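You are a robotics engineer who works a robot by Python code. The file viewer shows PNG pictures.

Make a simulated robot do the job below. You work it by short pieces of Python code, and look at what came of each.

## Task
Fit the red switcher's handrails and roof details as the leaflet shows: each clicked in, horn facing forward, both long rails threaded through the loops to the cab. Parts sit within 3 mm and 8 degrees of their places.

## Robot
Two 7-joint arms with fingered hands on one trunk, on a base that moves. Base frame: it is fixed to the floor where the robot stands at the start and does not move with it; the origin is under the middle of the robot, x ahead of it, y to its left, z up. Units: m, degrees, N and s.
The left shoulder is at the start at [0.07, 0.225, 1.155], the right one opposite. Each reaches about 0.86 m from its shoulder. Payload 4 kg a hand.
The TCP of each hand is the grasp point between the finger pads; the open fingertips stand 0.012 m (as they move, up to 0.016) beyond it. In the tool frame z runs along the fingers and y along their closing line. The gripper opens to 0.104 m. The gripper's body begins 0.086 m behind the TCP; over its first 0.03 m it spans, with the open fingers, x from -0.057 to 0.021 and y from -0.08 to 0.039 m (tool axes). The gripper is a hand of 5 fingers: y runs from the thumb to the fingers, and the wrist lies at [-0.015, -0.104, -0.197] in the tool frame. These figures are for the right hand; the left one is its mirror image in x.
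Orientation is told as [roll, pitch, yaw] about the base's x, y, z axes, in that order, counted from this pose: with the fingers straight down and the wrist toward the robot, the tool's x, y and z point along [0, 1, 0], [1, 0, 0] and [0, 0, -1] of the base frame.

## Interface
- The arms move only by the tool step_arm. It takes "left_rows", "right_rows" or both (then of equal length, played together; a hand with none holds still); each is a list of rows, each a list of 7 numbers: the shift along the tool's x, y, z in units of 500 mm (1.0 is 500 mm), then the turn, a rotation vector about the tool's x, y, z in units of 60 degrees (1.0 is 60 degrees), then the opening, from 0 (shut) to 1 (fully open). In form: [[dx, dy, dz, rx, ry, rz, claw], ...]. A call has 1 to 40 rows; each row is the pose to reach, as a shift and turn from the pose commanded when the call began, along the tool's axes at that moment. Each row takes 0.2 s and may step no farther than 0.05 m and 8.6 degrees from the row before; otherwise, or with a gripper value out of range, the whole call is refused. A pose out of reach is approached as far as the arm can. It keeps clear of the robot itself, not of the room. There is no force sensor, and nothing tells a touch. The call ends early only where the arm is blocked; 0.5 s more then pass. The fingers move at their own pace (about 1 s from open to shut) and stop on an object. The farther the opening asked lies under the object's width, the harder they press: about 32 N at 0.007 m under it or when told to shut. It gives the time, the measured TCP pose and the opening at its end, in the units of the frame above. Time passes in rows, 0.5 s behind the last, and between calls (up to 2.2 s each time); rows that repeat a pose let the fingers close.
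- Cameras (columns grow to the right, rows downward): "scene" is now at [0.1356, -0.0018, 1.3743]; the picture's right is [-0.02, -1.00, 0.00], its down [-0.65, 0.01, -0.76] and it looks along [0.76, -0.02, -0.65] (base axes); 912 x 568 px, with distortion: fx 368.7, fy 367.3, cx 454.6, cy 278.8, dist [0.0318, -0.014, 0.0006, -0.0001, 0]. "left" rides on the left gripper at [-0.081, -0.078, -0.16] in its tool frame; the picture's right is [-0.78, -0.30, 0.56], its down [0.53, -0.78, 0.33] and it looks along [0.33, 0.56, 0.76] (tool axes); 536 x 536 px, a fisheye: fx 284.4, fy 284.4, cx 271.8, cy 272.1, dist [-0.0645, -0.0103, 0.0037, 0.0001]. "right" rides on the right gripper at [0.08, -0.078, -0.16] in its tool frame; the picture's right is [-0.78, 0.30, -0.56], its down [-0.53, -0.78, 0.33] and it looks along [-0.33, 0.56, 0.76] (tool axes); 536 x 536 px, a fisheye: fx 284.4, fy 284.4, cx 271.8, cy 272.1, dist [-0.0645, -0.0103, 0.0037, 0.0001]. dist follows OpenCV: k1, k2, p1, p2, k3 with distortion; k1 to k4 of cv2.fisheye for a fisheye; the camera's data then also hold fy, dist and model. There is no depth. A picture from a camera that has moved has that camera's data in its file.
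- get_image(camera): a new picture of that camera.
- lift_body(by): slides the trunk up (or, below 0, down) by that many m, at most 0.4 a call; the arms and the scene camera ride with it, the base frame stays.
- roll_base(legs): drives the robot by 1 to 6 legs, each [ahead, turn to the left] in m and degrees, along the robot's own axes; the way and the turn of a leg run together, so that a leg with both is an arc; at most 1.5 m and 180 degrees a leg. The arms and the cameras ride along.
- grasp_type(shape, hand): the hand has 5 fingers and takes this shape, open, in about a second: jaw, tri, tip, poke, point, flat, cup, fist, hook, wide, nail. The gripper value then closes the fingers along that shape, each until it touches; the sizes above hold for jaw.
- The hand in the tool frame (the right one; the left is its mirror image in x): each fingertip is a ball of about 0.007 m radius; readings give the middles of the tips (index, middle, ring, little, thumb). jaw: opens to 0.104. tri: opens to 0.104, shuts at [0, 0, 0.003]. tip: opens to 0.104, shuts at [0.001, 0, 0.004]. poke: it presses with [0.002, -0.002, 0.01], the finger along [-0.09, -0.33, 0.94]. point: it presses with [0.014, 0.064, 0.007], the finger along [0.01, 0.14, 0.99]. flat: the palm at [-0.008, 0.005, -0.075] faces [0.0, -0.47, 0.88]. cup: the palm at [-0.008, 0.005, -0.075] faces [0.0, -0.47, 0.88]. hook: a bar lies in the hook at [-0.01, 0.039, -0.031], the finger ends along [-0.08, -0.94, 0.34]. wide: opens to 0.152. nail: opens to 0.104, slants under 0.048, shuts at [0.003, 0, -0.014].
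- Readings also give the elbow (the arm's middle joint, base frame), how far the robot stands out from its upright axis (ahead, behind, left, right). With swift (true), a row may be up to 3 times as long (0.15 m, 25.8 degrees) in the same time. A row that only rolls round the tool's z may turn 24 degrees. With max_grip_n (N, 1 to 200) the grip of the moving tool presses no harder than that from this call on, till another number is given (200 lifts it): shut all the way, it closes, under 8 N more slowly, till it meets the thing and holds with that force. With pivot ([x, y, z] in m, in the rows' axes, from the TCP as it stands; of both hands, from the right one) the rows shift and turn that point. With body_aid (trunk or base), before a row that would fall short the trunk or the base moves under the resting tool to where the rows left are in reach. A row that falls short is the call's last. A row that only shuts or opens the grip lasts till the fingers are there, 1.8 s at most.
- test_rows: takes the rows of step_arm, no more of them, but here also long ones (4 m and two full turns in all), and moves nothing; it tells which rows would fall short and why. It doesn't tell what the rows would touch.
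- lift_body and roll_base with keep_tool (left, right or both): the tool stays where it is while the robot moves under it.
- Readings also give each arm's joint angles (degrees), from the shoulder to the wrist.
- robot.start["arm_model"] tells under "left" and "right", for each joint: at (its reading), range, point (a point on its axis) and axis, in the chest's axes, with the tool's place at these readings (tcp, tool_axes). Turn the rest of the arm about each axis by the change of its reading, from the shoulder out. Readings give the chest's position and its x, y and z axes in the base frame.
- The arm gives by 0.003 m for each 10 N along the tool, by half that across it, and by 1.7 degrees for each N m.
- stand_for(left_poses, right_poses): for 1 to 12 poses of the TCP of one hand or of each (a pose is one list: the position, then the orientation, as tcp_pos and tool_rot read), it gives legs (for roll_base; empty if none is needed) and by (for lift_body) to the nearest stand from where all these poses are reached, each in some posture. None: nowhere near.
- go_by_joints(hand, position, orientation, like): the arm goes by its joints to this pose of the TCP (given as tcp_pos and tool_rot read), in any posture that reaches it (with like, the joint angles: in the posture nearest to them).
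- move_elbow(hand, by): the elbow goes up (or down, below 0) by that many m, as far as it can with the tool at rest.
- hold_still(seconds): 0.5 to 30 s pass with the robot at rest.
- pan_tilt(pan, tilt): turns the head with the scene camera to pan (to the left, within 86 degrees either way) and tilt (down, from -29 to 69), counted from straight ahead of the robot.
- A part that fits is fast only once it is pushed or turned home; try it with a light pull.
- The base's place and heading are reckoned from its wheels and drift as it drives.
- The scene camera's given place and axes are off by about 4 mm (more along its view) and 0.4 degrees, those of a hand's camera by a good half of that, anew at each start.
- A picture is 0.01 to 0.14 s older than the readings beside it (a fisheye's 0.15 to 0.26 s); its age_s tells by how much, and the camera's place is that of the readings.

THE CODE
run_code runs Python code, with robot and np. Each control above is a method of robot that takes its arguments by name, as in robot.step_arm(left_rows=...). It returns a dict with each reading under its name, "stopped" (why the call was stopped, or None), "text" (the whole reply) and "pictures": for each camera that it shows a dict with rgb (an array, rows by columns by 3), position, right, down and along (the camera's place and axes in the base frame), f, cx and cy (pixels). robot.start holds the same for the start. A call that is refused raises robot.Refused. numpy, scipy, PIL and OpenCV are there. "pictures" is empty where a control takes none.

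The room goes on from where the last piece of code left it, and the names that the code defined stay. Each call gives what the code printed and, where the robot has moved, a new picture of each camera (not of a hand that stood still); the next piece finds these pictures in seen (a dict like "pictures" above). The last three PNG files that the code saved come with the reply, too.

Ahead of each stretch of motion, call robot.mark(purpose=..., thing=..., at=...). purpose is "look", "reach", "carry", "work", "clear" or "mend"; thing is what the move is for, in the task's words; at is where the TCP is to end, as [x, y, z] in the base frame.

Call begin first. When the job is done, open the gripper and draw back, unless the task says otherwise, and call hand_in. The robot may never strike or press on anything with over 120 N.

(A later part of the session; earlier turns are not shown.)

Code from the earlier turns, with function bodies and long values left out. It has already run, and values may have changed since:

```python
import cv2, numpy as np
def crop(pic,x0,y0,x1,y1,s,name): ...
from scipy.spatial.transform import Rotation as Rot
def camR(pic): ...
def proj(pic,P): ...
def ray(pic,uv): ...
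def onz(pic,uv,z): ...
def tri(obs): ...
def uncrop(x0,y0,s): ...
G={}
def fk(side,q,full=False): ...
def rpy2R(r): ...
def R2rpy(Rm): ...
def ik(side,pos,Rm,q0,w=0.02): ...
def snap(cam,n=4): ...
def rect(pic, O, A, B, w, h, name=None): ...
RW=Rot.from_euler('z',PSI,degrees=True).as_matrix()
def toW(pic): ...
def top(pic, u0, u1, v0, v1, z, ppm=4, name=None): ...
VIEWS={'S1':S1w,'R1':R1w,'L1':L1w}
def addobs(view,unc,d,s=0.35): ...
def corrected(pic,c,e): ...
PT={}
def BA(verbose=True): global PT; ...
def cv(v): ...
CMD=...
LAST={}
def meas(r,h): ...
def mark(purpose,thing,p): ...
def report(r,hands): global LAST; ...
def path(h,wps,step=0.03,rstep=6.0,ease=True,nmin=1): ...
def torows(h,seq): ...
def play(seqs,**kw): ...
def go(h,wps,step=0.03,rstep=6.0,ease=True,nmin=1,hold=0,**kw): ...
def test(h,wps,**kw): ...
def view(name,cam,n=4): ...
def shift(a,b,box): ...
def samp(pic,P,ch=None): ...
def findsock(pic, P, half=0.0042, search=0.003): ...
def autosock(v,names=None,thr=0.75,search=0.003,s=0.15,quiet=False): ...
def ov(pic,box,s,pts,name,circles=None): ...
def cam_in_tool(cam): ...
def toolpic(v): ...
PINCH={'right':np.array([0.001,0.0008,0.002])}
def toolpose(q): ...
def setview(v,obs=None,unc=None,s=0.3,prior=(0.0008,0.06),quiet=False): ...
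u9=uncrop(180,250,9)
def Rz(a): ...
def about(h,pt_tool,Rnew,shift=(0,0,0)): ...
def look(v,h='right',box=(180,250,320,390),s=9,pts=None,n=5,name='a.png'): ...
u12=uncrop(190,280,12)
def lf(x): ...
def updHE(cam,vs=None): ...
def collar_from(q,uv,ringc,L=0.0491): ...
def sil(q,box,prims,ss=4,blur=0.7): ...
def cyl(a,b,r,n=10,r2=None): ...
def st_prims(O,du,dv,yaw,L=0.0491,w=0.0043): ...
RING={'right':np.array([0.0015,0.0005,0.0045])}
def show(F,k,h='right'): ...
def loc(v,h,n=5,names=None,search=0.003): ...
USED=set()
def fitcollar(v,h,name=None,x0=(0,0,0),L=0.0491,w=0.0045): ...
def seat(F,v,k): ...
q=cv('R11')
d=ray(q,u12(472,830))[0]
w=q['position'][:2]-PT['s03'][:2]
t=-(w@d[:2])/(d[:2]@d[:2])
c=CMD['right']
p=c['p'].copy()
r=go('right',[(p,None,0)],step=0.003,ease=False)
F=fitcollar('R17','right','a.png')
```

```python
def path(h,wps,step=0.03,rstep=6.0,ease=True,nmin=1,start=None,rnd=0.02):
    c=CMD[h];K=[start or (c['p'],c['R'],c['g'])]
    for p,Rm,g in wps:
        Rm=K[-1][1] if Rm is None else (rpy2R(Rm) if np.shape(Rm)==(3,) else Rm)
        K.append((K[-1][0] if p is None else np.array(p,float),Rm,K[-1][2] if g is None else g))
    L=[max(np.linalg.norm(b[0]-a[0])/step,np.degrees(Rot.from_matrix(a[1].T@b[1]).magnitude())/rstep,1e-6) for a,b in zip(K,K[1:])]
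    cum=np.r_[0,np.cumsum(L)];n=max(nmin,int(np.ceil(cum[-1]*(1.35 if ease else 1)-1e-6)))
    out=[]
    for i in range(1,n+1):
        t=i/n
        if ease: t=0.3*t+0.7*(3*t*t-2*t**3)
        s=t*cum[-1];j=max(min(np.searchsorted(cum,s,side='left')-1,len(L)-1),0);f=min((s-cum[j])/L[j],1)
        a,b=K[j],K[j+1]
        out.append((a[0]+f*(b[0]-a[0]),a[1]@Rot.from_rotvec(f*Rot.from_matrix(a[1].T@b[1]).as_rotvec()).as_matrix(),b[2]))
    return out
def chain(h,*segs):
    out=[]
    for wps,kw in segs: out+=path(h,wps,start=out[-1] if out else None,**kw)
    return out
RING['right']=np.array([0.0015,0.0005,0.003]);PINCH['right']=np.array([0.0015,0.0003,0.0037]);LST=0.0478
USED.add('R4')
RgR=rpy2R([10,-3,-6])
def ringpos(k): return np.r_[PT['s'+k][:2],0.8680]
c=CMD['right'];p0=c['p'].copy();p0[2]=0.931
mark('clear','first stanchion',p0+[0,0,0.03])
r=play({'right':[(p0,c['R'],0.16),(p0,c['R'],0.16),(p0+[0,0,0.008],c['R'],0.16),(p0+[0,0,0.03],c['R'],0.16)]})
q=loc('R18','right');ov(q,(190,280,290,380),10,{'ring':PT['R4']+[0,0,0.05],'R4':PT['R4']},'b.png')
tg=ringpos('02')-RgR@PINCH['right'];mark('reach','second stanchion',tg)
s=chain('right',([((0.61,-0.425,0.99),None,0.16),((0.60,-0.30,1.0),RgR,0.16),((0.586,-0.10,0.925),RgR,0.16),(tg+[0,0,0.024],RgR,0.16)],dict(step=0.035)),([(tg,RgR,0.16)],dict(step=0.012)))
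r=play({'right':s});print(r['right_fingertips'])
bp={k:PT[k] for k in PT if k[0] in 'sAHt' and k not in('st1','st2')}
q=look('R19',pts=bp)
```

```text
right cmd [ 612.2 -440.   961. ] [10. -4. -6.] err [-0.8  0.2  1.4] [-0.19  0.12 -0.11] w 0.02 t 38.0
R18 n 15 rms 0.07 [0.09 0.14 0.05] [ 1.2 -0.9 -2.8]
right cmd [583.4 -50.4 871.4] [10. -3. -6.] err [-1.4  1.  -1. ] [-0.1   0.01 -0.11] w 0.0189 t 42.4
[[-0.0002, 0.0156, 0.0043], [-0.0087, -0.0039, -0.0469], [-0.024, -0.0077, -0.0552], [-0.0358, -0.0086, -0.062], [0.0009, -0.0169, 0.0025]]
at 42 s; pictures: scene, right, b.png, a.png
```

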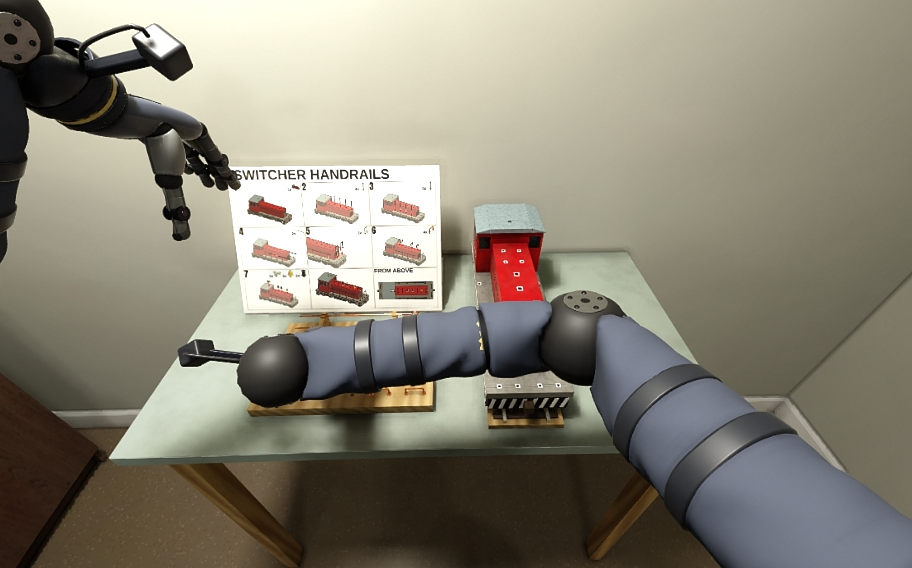

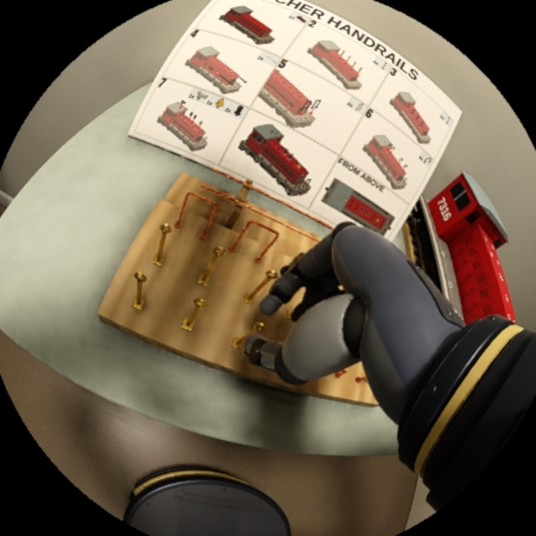

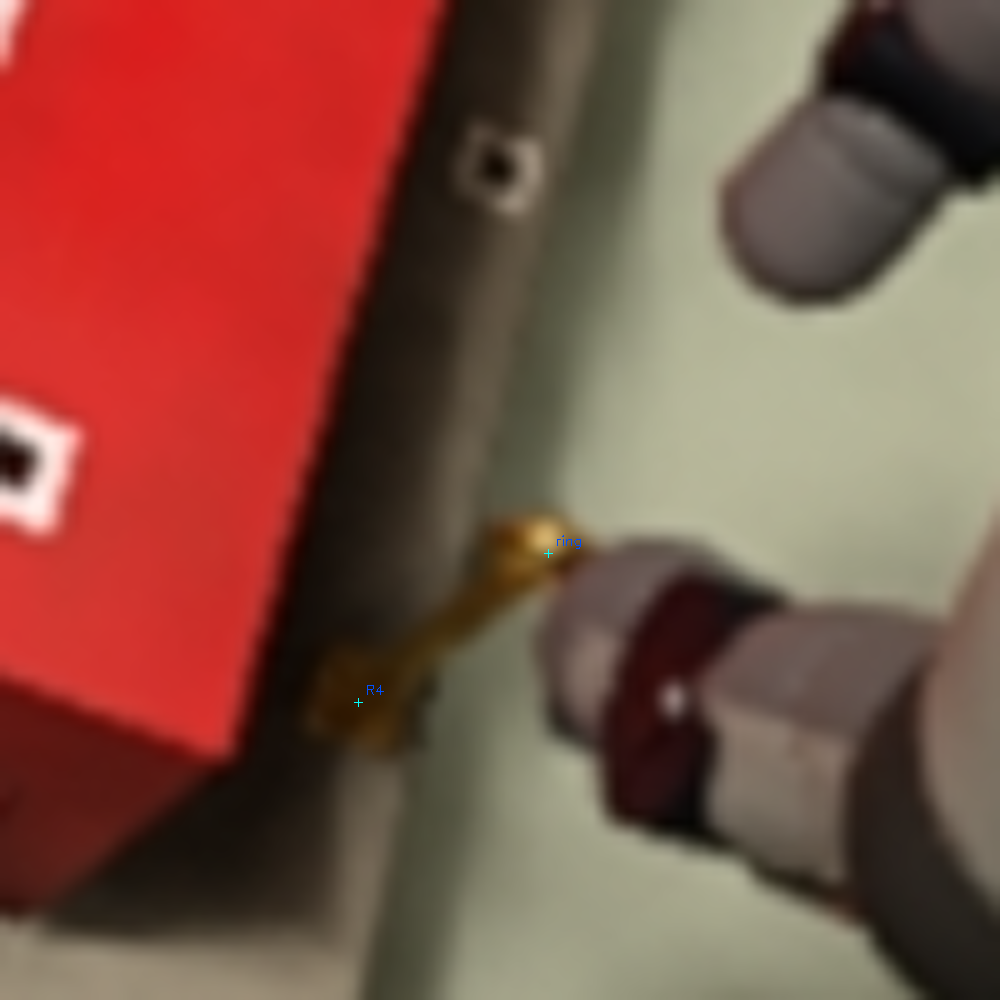

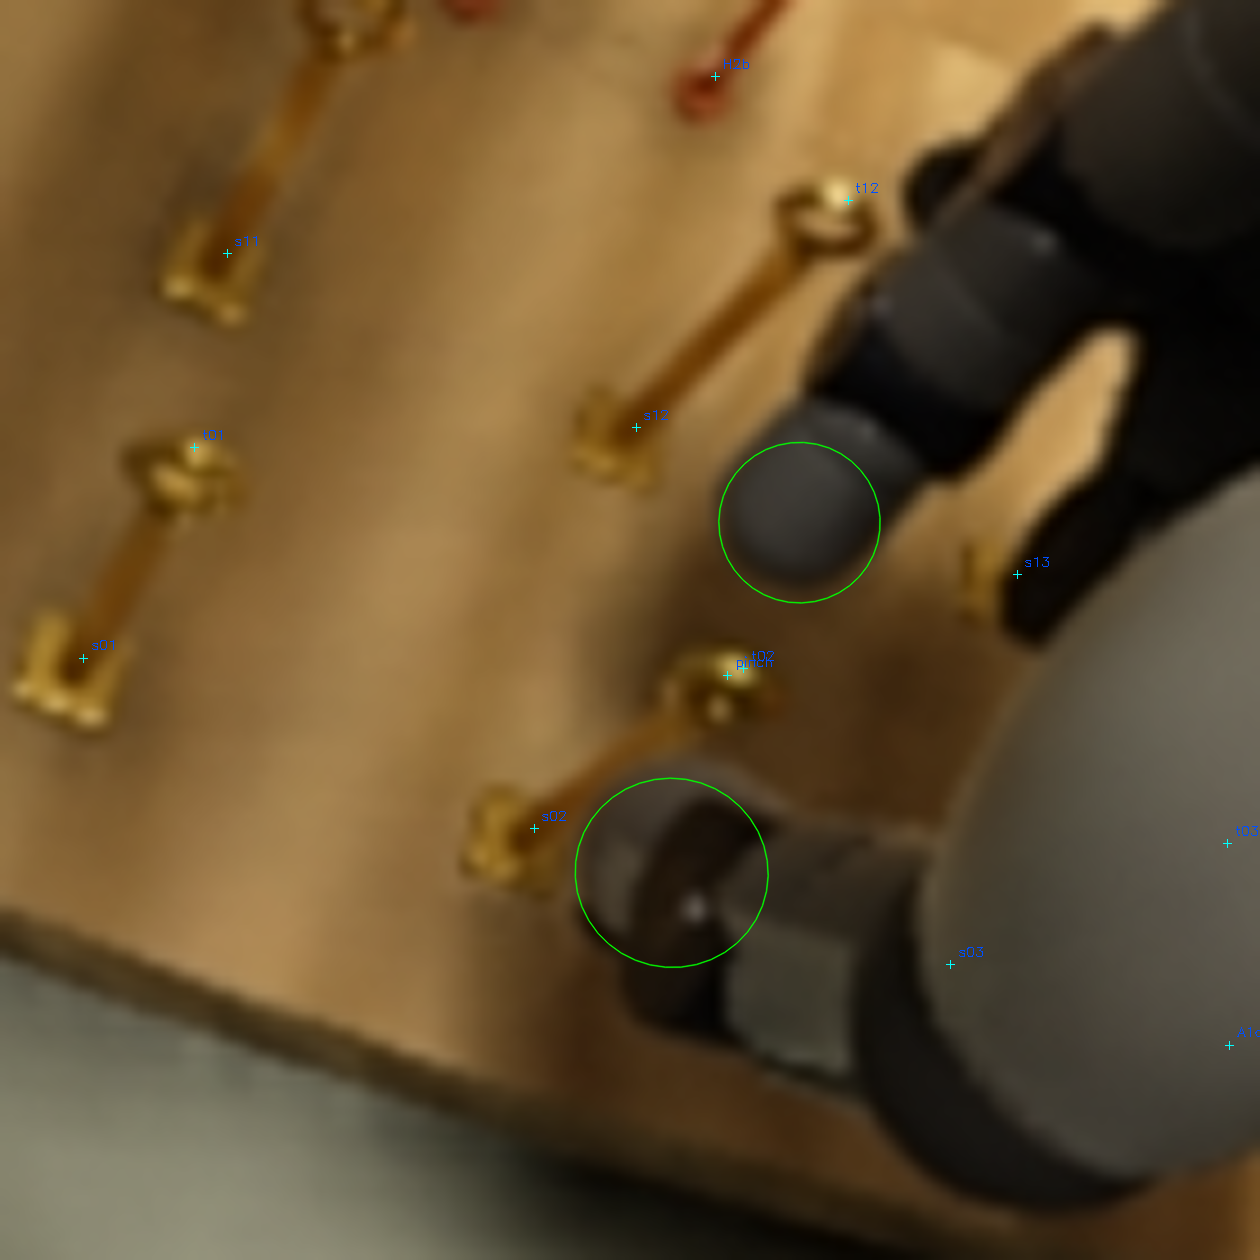

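```python
def pick_st(h,v,ringpx,obs,unc):
    setview(v,obs,unc,prior=(0.0012,0.06));q=cv(v);tp,tR=toolpose(q);ring=onz(q,unc(*ringpx),0.8680)[0]
    c=CMD[h];d=ring-(tp+tR@PINCH[h]);print('ring',ring,'correction',(d*1000).round(1));assert np.abs(d).max()<0.004
    p=c['p']+d
    r=play({h:[(p,c['R'],c['g']),(p,c['R'],0.0),(p,c['R'],0.0)]},max_grip_n=4);print(r[h+'_fingertips'][0],r[h+'_fingertips'][4])
    return r
def carry_st(h,k,name,via):
    c=CMD[h];Rg=c['R'];hov=PT[k]+[-0.0005,0,0.050+0.015]-Rg@RING[h];mark('carry',name,hov)
    s=chain(h,([(c['p']+[0,0,0.016],None,0)],dict(step=0.008,ease=False)),([(c['p']+[0,0,0.05],None,0)]+[(w,None,0) for w in via]+[(hov+[0,0,0.05],None,0),(hov,None,0)],dict(step=0.033)))
    r=play({h:s});print(r[h+'_fingertips'][0],r[h+'_fingertips'][4]);return r
r=pick_st('right','R19',(722,690),dict(s01=(72,672),t01=(184,474),s11=(215,268),s12=(618,441),t12=(828,218),s02=(513,841),H2b=(703,95)),u9)
view('R20','right',3);crop(VIEWS['R20'],200,290,290,370,8,'b.png')
a,b=np.array(r['right_fingertips'][0]),np.array(r['right_fingertips'][4]);print('gap',np.linalg.norm(a-b))
```

```text
R19 n 7 rms 0.34 [-0.    0.02 -0.01] [ 0.7 -0.2  2.8]
ring [ 0.5839 -0.0479  0.868 ] correction [-0.6 -0.4 -1.6]
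right cmd [582.7 -50.8 869.8] [10. -3. -6.] err [-0.7  0.2  0.5] [-0.1   0.01 -0.11] w 0.0 t 44.2
[0.001, 0.0029, 0.0037] [-0.0003, -0.0101, 0.0031]
gap 0.013078608488673402
at 44 s; pictures: scene, right, b.png
```

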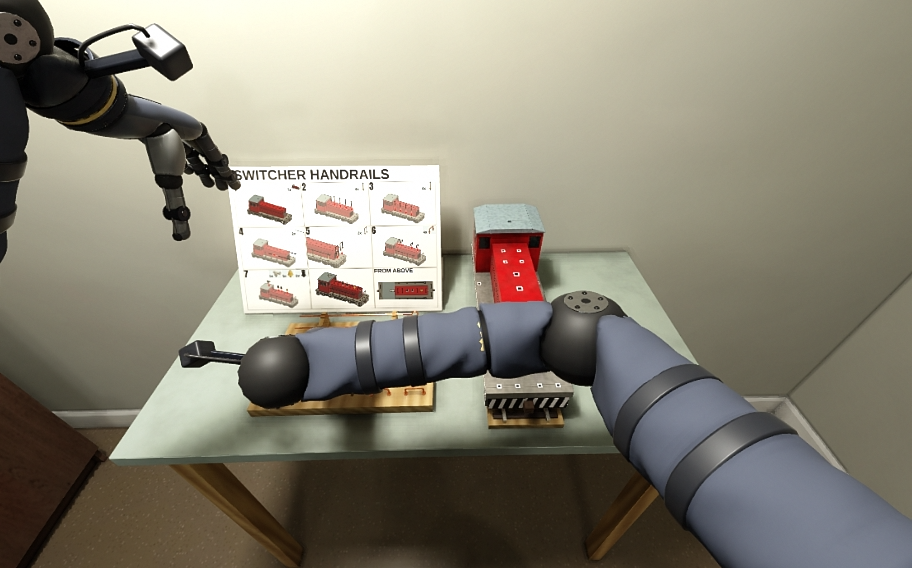

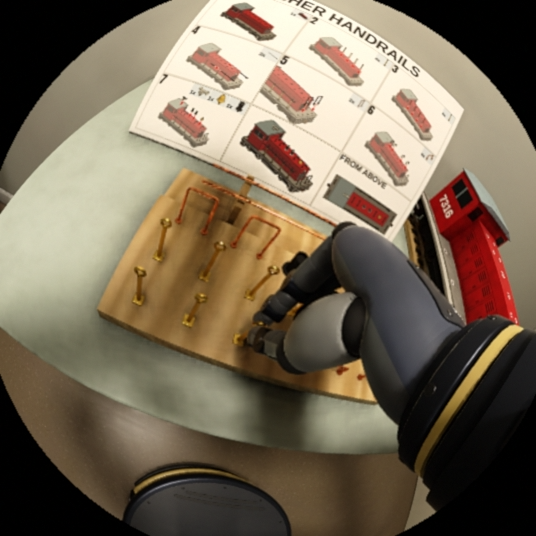

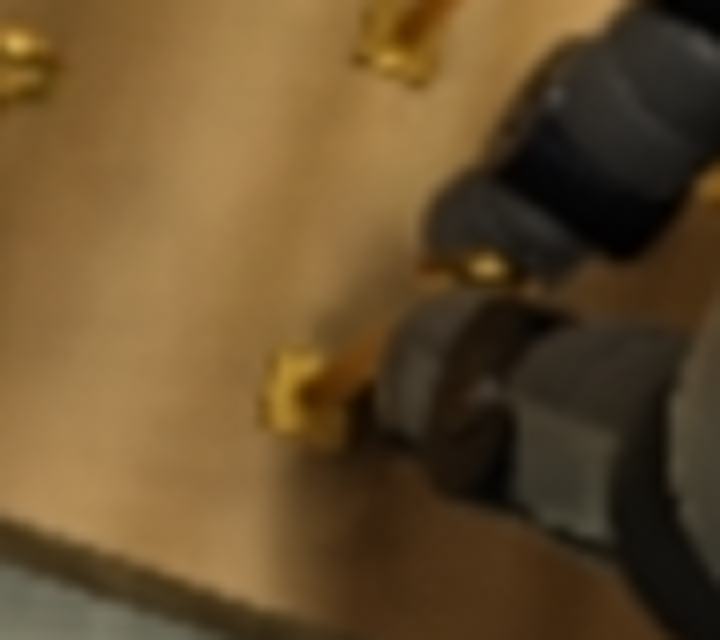

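```python
def ring_from_tips(h):
    a,b=np.array(LAST[h+'_fingertips'][0]),np.array(LAST[h+'_fingertips'][4]);m=(a+b)/2
    RING[h]=np.array([m[0]*0.5+(0.0007 if h=='right' else -0.0007),m[1]+0.0003,0.003]);print('tips gap',round(np.linalg.norm(a-b)*1000,1),'ring in tool',RING[h]*1000)
ring_from_tips('right')
r=carry_st('right','R3','second stanchion to its socket on the far walkway',[(0.60,-0.16,0.97),(0.63,-0.29,1.03),(0.66,-0.40,1.035)])
ring_from_tips('right')
loc('R21','right');F=fitcollar('R21','right','a.png',L=LST);show(F,'R3')
```

```text
tips gap 13.1 ring in tool [ 0.875 -3.3    3.   ]
right cmd [ 676.  -439.1  945.1] [10. -3. -6.] err [0.1 0.7 2.1] [ 0.01  0.1  -0.1 ] w 0.0 t 50.0
[0.0013, 0.0055, 0.0043] [0.0004, -0.0077, 0.0031]
tips gap 13.3 ring in tool [ 1.125 -0.8    3.   ]
R21 n 15 rms 0.06 [-0.03  0.06 -0.04] [ 1.2 -1.2 -3.4]
ring-sock [ 1.59 -0.26 63.43] collar-sock [ 3.91  1.49 15.72] tip-sock [4.34 1.81 6.74] tilt [2.8 2.1] yaw -1.1 px [236.81 339.62] tool-cmd [-0.43 -0.24 -1.74] cost -113.0
at 50 s; pictures: scene, right, a.png
```

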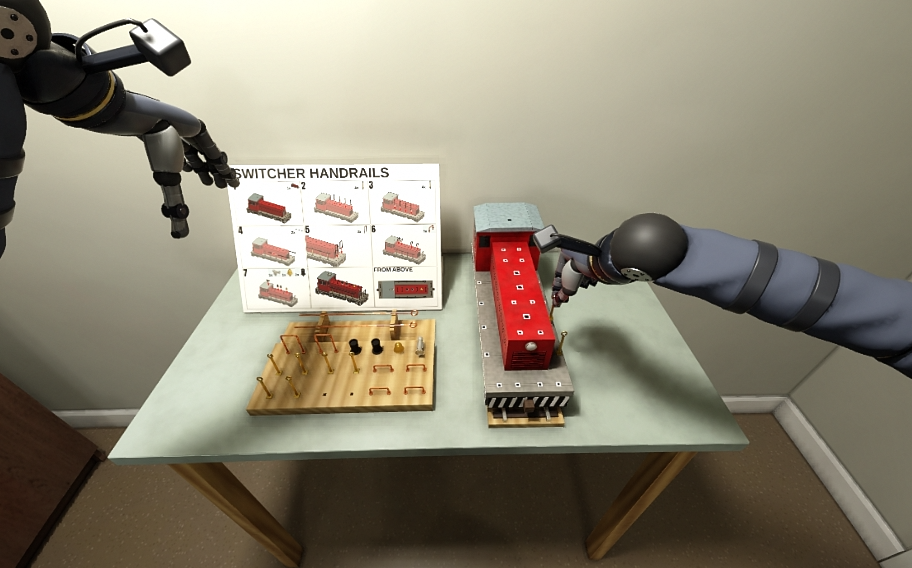

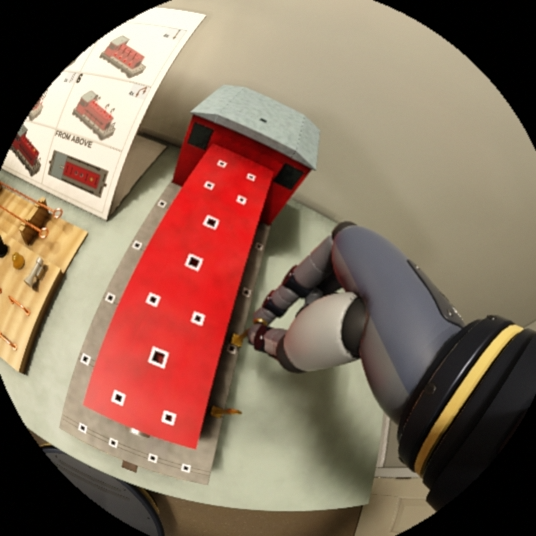

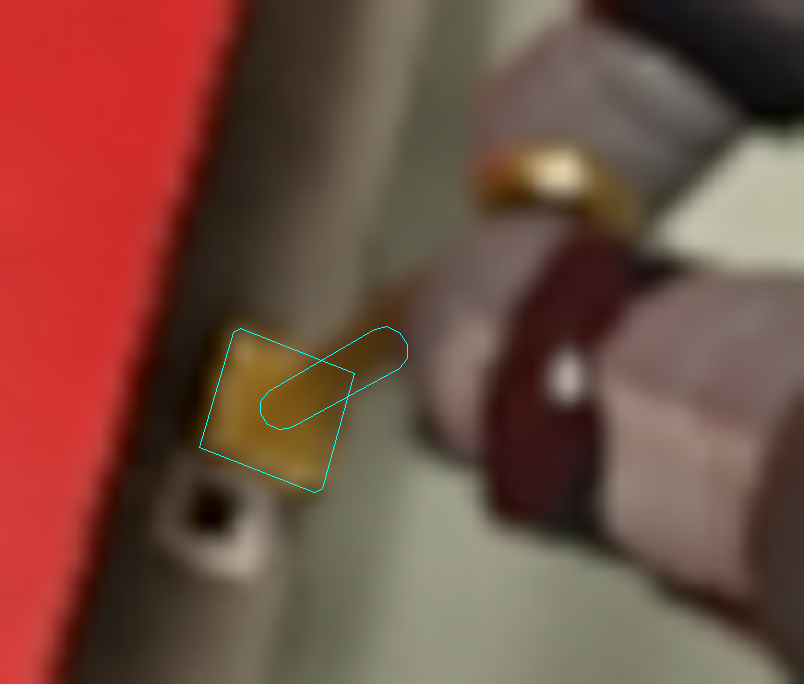

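```python
RING['right']=np.array([0.0015,0.0003,0.003])
F=fitcollar('R21','right',L=LST);show(F,'R3')
def enter(h,F,k,name,hgt=0.006):
    c=CMD[h];d=PT[k]-(F['C']+F['ax']*0.008);dz=(PT[k][2]+hgt)-F['C'][2];p=c['p']+[d[0],d[1],dz];mark('carry',name,p)
    z1=max(min((PT[k][2]+0.0135)-F['C'][2],0),dz)
    zs=[z1*0.6,z1]+list(np.linspace(z1,dz,4)[1:])
    r=play({h:[(c['p']+[d[0],d[1],z],c['R'],0) for z in zs]});print(r[h+'_fingertips'][0],r[h+'_fingertips'][4]);return r
enter('right',F,'R3','second stanchion into its socket')
loc('R22','right');F=fitcollar('R22','right','a.png',L=LST);show(F,'R3');seat(F,'R22','R3')
```

```text
ring-sock [ 2.71 -0.01 63.56] collar-sock [ 3.85  1.56 15.8 ] tip-sock [4.06 1.86 6.8 ] tilt [1.4 1.9] yaw -0.8 px [236.74 339.62] tool-cmd [-0.43 -0.24 -1.74] cost -113.3
right cmd [ 672.  -440.9  935.3] [10. -3. -6.] err [-1.  -0.5 -0. ] [-0.09  0.11 -0.11] w 0.0 t 51.3
[0.0013, 0.0055, 0.0043] [0.0004, -0.0077, 0.0031]
R22 n 15 rms 0.06 [ 0.09  0.05 -0.02] [ 0.4  0.5 -0.4]
ring-sock [-1.72 -0.97 55.99] collar-sock [0.24 0.41 8.25] tip-sock [ 0.61  0.68 -0.74] tilt [2.3 1.7] yaw -2.2 px [237.16 338.76] tool-cmd [-0.82  0.62  0.49] cost -115.6
collar if on the socket axis: [0.27 0.39 8.16]
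at 51 s; pictures: scene, right, a.png
```

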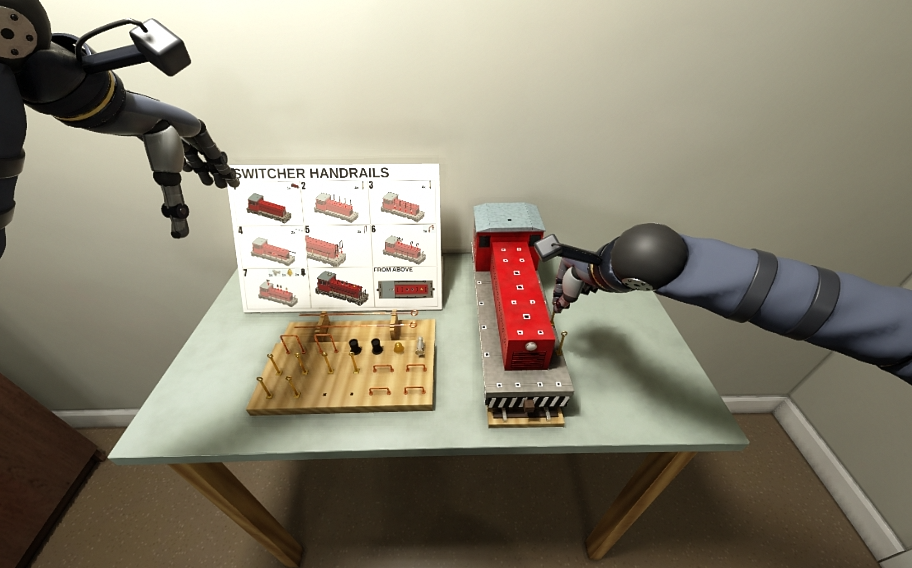

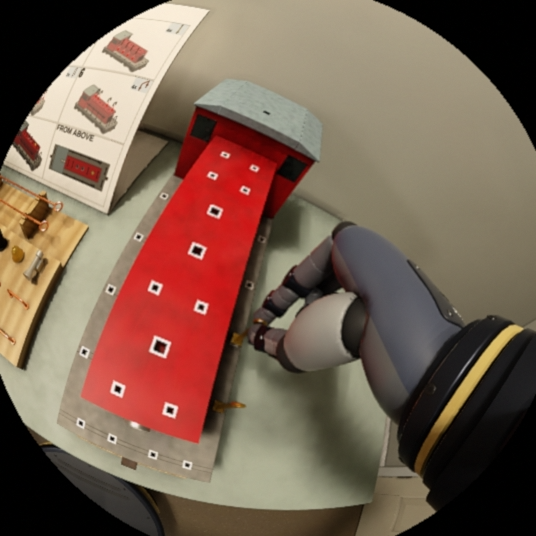

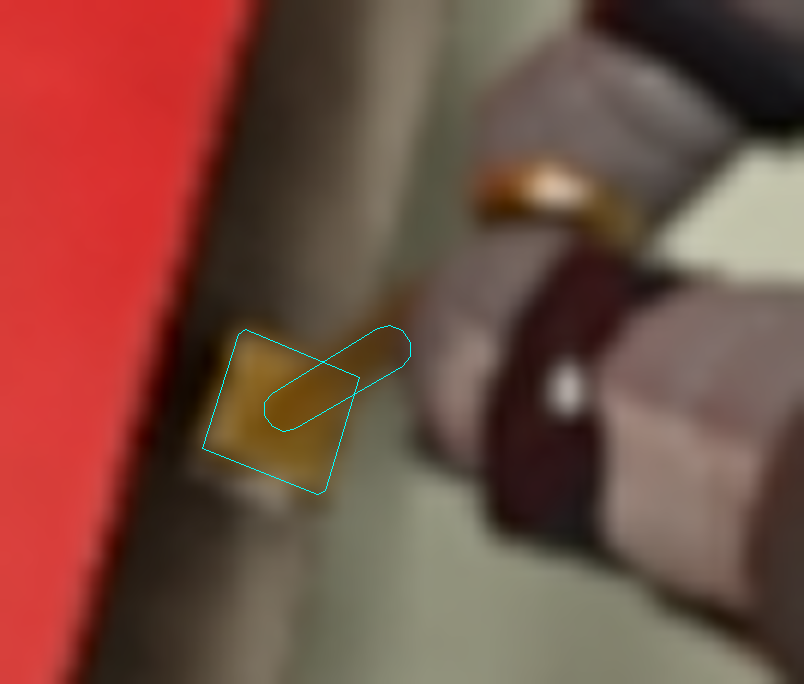

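```python
print({v:VIEWS[v]['age_s'] for v in('R12','R17','R21','R22')})
r=robot.hold_still(seconds=0.5);report(r,['right']);print(r['right_fingertips'])
loc('R23','right');F=fitcollar('R23','right','a.png',L=LST);show(F,'R3');seat(F,'R23','R3')
```

```text
{'R12': 0.201, 'R17': 0.211, 'R21': 0.21, 'R22': 0.208}
right cmd [ 672.  -440.9  935.3] [10. -3. -6.] err [-1.1 -0.4  0.1] [ 0.01  0.1  -0.1 ] w 0.0 t 51.8
[[0.0013, 0.0055, 0.0043], [-0.009, -0.0037, -0.0543], [-0.0251, -0.0054, -0.0617], [-0.0361, -0.0065, -0.0682], [0.0004, -0.0077, 0.0031]]
R23 n 15 rms 0.06 [ 0.08  0.06 -0.01] [ 0.8  0.3 -2.1]
ring-sock [-1.42 -1.1  54.41] collar-sock [ 0.72 -0.04  6.67] tip-sock [ 1.12  0.16 -2.32] tilt [2.6 1.3] yaw -0.5 px [237.58 338.7 ] tool-cmd [-0.53  0.49 -1.09] cost -115.4
collar if on the socket axis: [0.22 0.31 7.99]
at 52 s; pictures: scene, a.png
```

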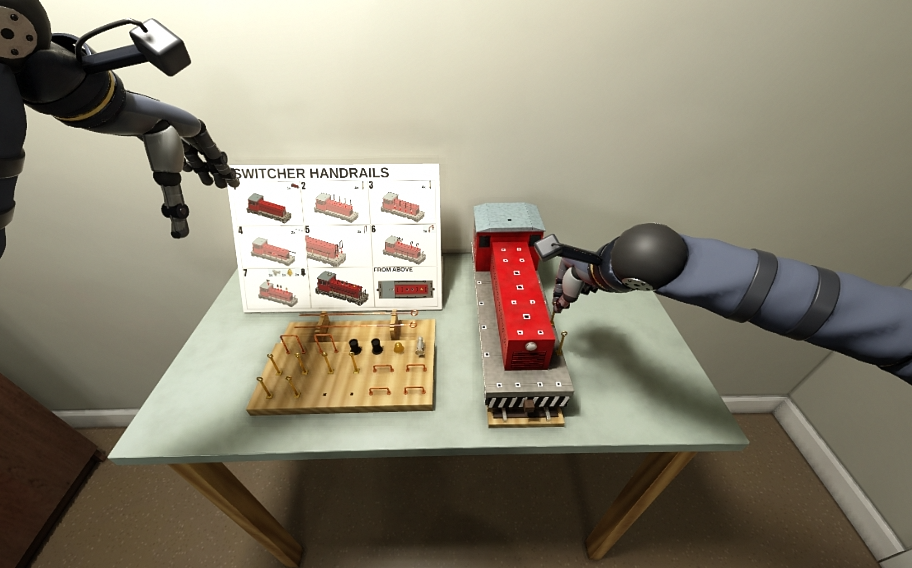

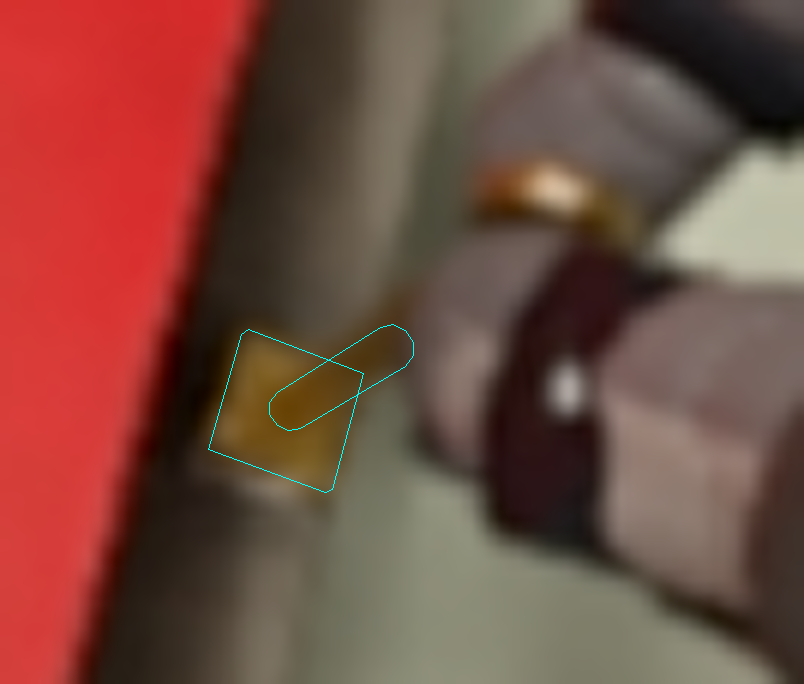

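```python
def press_pull(h,F,k,name,press=0.0047,pull=0.002,seatz=0.0024):
    c=CMD[h];d=(PT[k]-F['O'])*0.6;pc=c['p']+[d[0],d[1],PT[k][2]+seatz-F['C'][2]];mark('work','press home and pull lightly: '+name,pc)
    s=path(h,[(pc-[0,0,press],None,0)],step=0.0023,ease=False);s+=[s[-1]]
    s+=[(pc+[0,0,z],c['R'],0) for z in(-0.001,pull,pull)]
    r=play({h:s});print(r[h+'_fingertips'][0],r[h+'_fingertips'][4]);return pc
pc=press_pull('right',F,'R3','second stanchion')
loc('R24','right');F=fitcollar('R24','right','a.png',L=LST);show(F,'R3');seat(F,'R24','R3')
```

```text
right cmd [ 672.9 -440.3  933.1] [10. -3. -6.] err [-0.   0.  -1.1] [-0.18  0.22 -0.31] w 0.0 t 53.6
[0.0018, 0.0041, 0.0044] [0.0004, -0.0077, 0.0031]
R24 n 15 rms 0.06 [-0.02  0.08  0.05] [-0.3  0.3 -1.4]
ring-sock [-0.31 -0.5  50.12] collar-sock [ 0.04 -0.3   2.33] tip-sock [ 0.11 -0.26 -6.67] tilt [0.4 0.2] yaw -2.1 px [238.  340.9] tool-cmd [-0.27  0.43 -3.11] cost -123.8
collar if on the socket axis: [-0.13 -0.17  2.78]
at 54 s; pictures: scene, right, a.png
```

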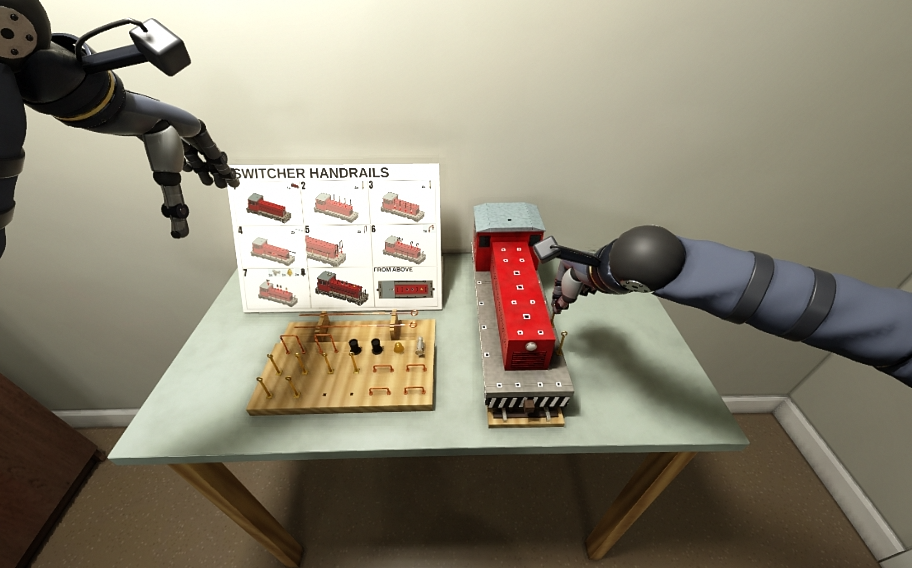

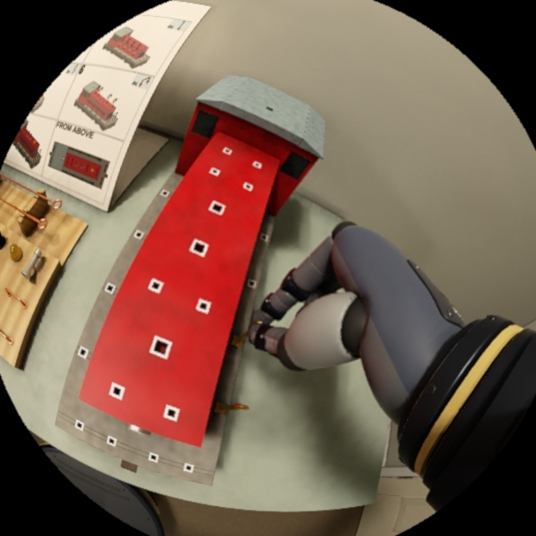

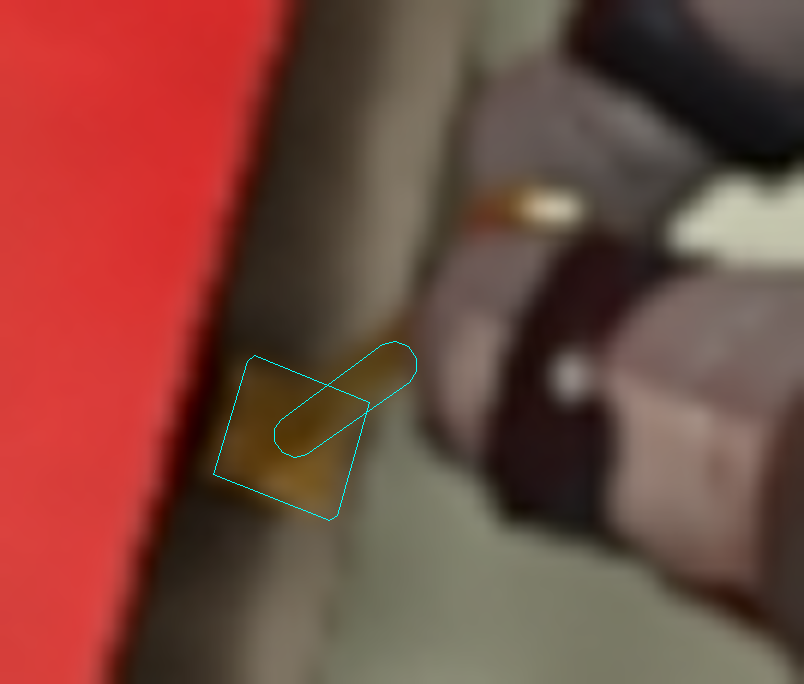

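```python
def release(h,pc,name,g=0.15,up=0.028,side=(0,0)):
    c=CMD[h];mark('clear',name,pc+[side[0],side[1],up])
    return play({h:[(pc,c['R'],g),(pc,c['R'],g),(pc+[0,0,0.008],c['R'],g),(pc+[side[0],side[1],up],c['R'],g)]})
def reach_st(h,k,Rg,via,name,g=0.15,off=(0,0,0)):
    tg=ringpos(k)-Rg@PINCH[h]+off;mark('reach',name,tg)
    s=chain(h,([(w,Rg if i else None,g) for i,w in enumerate(via)]+[(tg+[0,0,0.024],Rg,g)],dict(step=0.035)))
    s+=[(tg+[0,0,z],Rg,g) for z in(0.013,0.005,0.001,0)]
    r=play({h:s});return r
USED.add('R3')
release('right',pc,'second stanchion')
reach_st('right','12',RgR,[(0.668,-0.425,0.99),(0.65,-0.30,1.0),(0.632,-0.10,0.925)],'third stanchion',off=(0,0,0.0005))
q=look('R25',pts=bp)
```

```text
right cmd [ 672.9 -440.3  959.1] [10. -3. -6.] err [0.9 0.  1.3] [-0.09  0.11 -0.21] w 0.016 t 55.0
right cmd [628.2 -50.6 871.9] [10. -3. -6.] err [-0.1  1.8 -1. ] [-0.19  0.12 -0.21] w 0.016 t 59.6
at 60 s; pictures: scene, right, a.png
```

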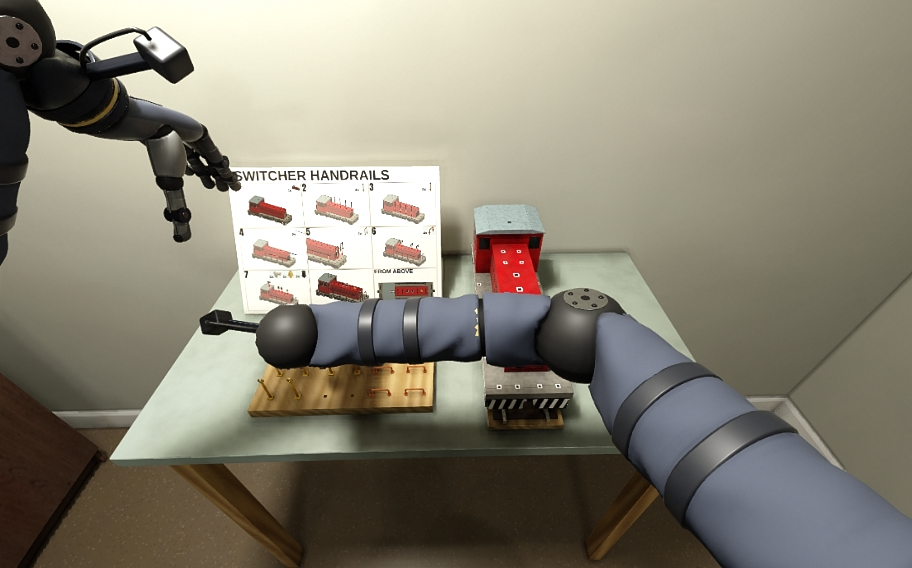

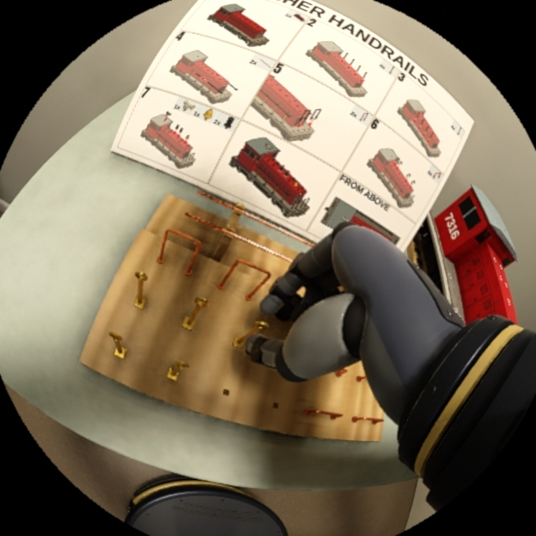

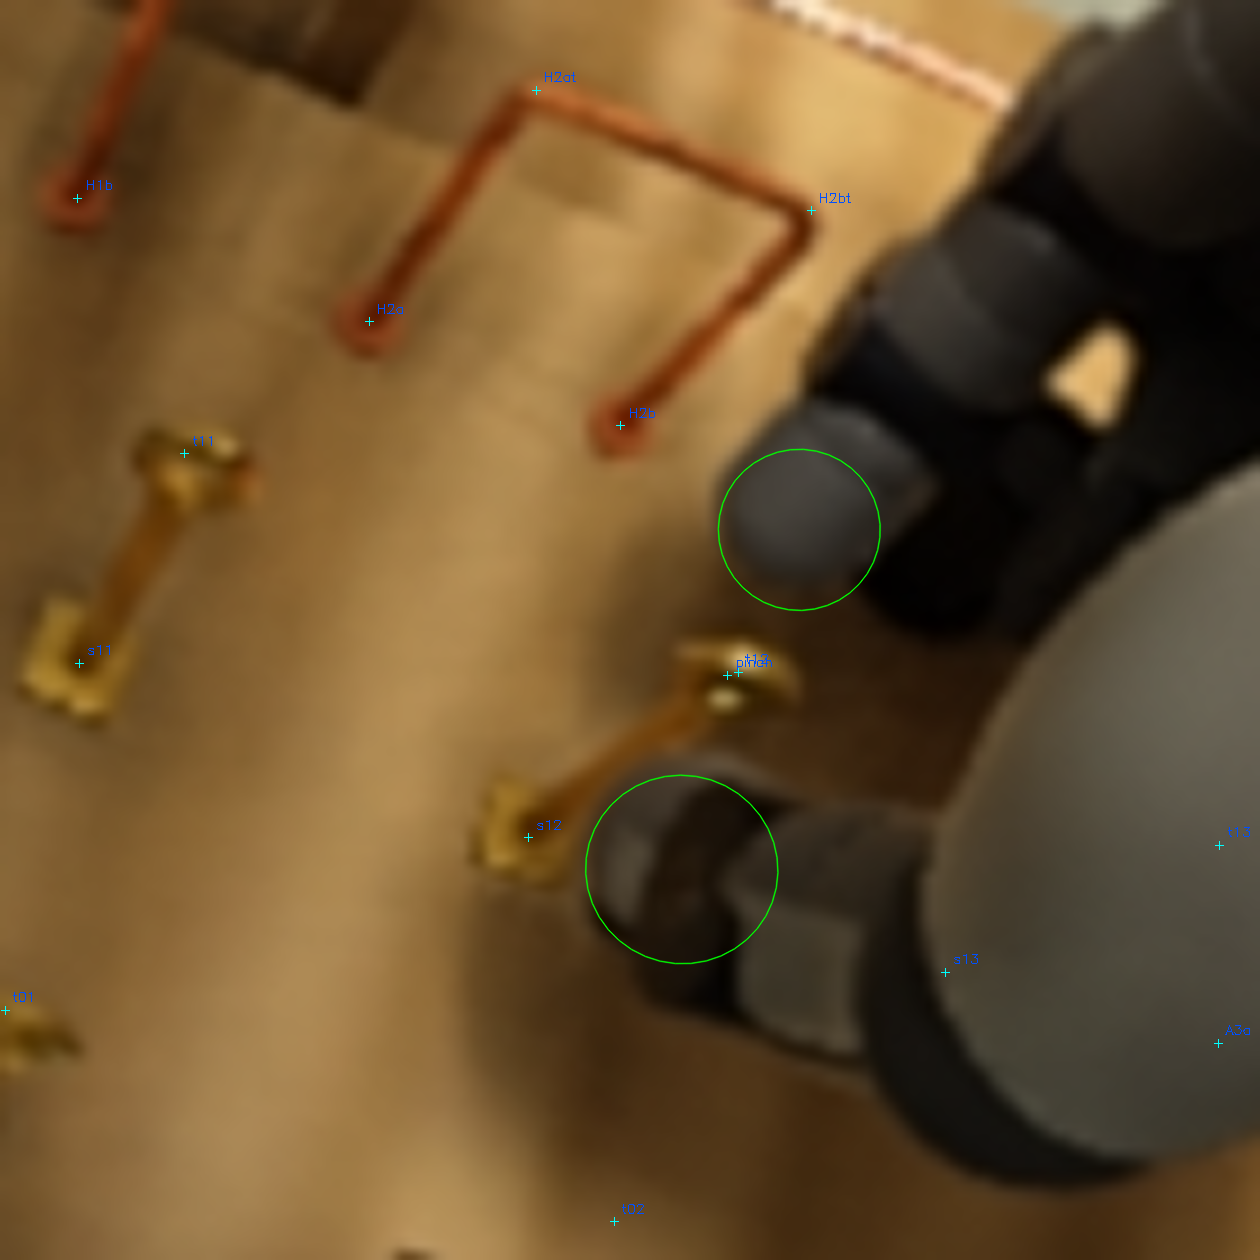

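```python
def carry_st(h,k,name,via,Rg=None):
    c=CMD[h];Rg=c['R'] if Rg is None else Rg;sg=1 if h=='right' else -1
    hov=PT[k]+[-0.0015,-0.0005*sg,0.050+0.0145]-Rg@RING[h];mark('carry',name,hov)
    s=chain(h,([(c['p']+[0,0,0.016],None,0)],dict(step=0.008,ease=False)),([(c['p']+[0,0,0.05],None,0)]+[(w,Rg,0) for w in via]+[(hov+[0,0,0.05],Rg,0),(hov+[0,0,0.012],Rg,0)],dict(step=0.033)))
    s+=[(hov+[0,0,z],Rg,0) for z in(0.004,0.0007,0)]
    r=play({h:s});print(r[h+'_fingertips'][0],r[h+'_fingertips'][4]);return r
r=pick_st('right','R25',(738,675),dict(s11=(80,660),t11=(195,470),s12=(526,832),H2a=(368,322),H2b=(620,428),H1b=(76,199),H2at=(528,98),H2bt=(810,220)),u9)
a,b=np.array(r['right_fingertips'][0]),np.array(r['right_fingertips'][4]);gap=np.linalg.norm(a-b);print('gap',gap)
view('R26','right',3);crop(VIEWS['R26'],200,290,290,370,8,'b.png')
q=cv('R25')
O=RW.T@G['lTL'];A=RW.T@(G['lTR']-G['lTL']);B=RW.T@(G['lBL']-G['lTL'])
rect(q,O-0.02*A+0.05*B,A*1.04,B*1.0,1500,1100,'c.png');
if 0.0115<gap<0.016:
    r=carry_st('right','R2','third stanchion to its socket on the far walkway',[(0.645,-0.16,0.97),(0.68,-0.29,1.03),(0.72,-0.40,1.035)])
    loc('R27','right');F=fitcollar('R27','right','a.png',L=LST);show(F,'R2')
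```

```text
R25 n 8 rms 0.56 [-0.04  0.02 -0.02] [-0.5  0.5  1.8]
ring [ 0.6297 -0.0486  0.868 ] correction [ 0.8 -1.2 -1. ]
right cmd [629.  -51.8 870.8] [10. -3. -6.] err [-0.2 -0.3  1. ] [-0.19  0.12 -0.21] w 0.0 t 61.1
[0.0003, 0.0072, 0.0046] [-0.0005, -0.0056, 0.0023]
gap 0.013029581727745522
right cmd [ 731.4 -440.   944.3] [10. -3. -6.] err [-1.1 -0.6  0.7] [-0.09  0.11 -0.21] w 0.0 t 66.7
[0.0003, 0.0072, 0.0046] [0.0004, -0.0052, 0.0036]
R27 n 11 rms 0.05 [-0.01  0.    0.  ] [-0.4  0.2 -2.3]
ring-sock [-1.94 -0.03 64.28] collar-sock [ 1.65  0.84 16.62] tip-sock [2.33 1.   7.65] tilt [4.3 1. ] yaw 0.5 px [238.23 337.24] tool-cmd [-0.45  0.47 -0.22] cost -117.4
at 67 s; pictures: scene, right, b.png, c.png, a.png
```

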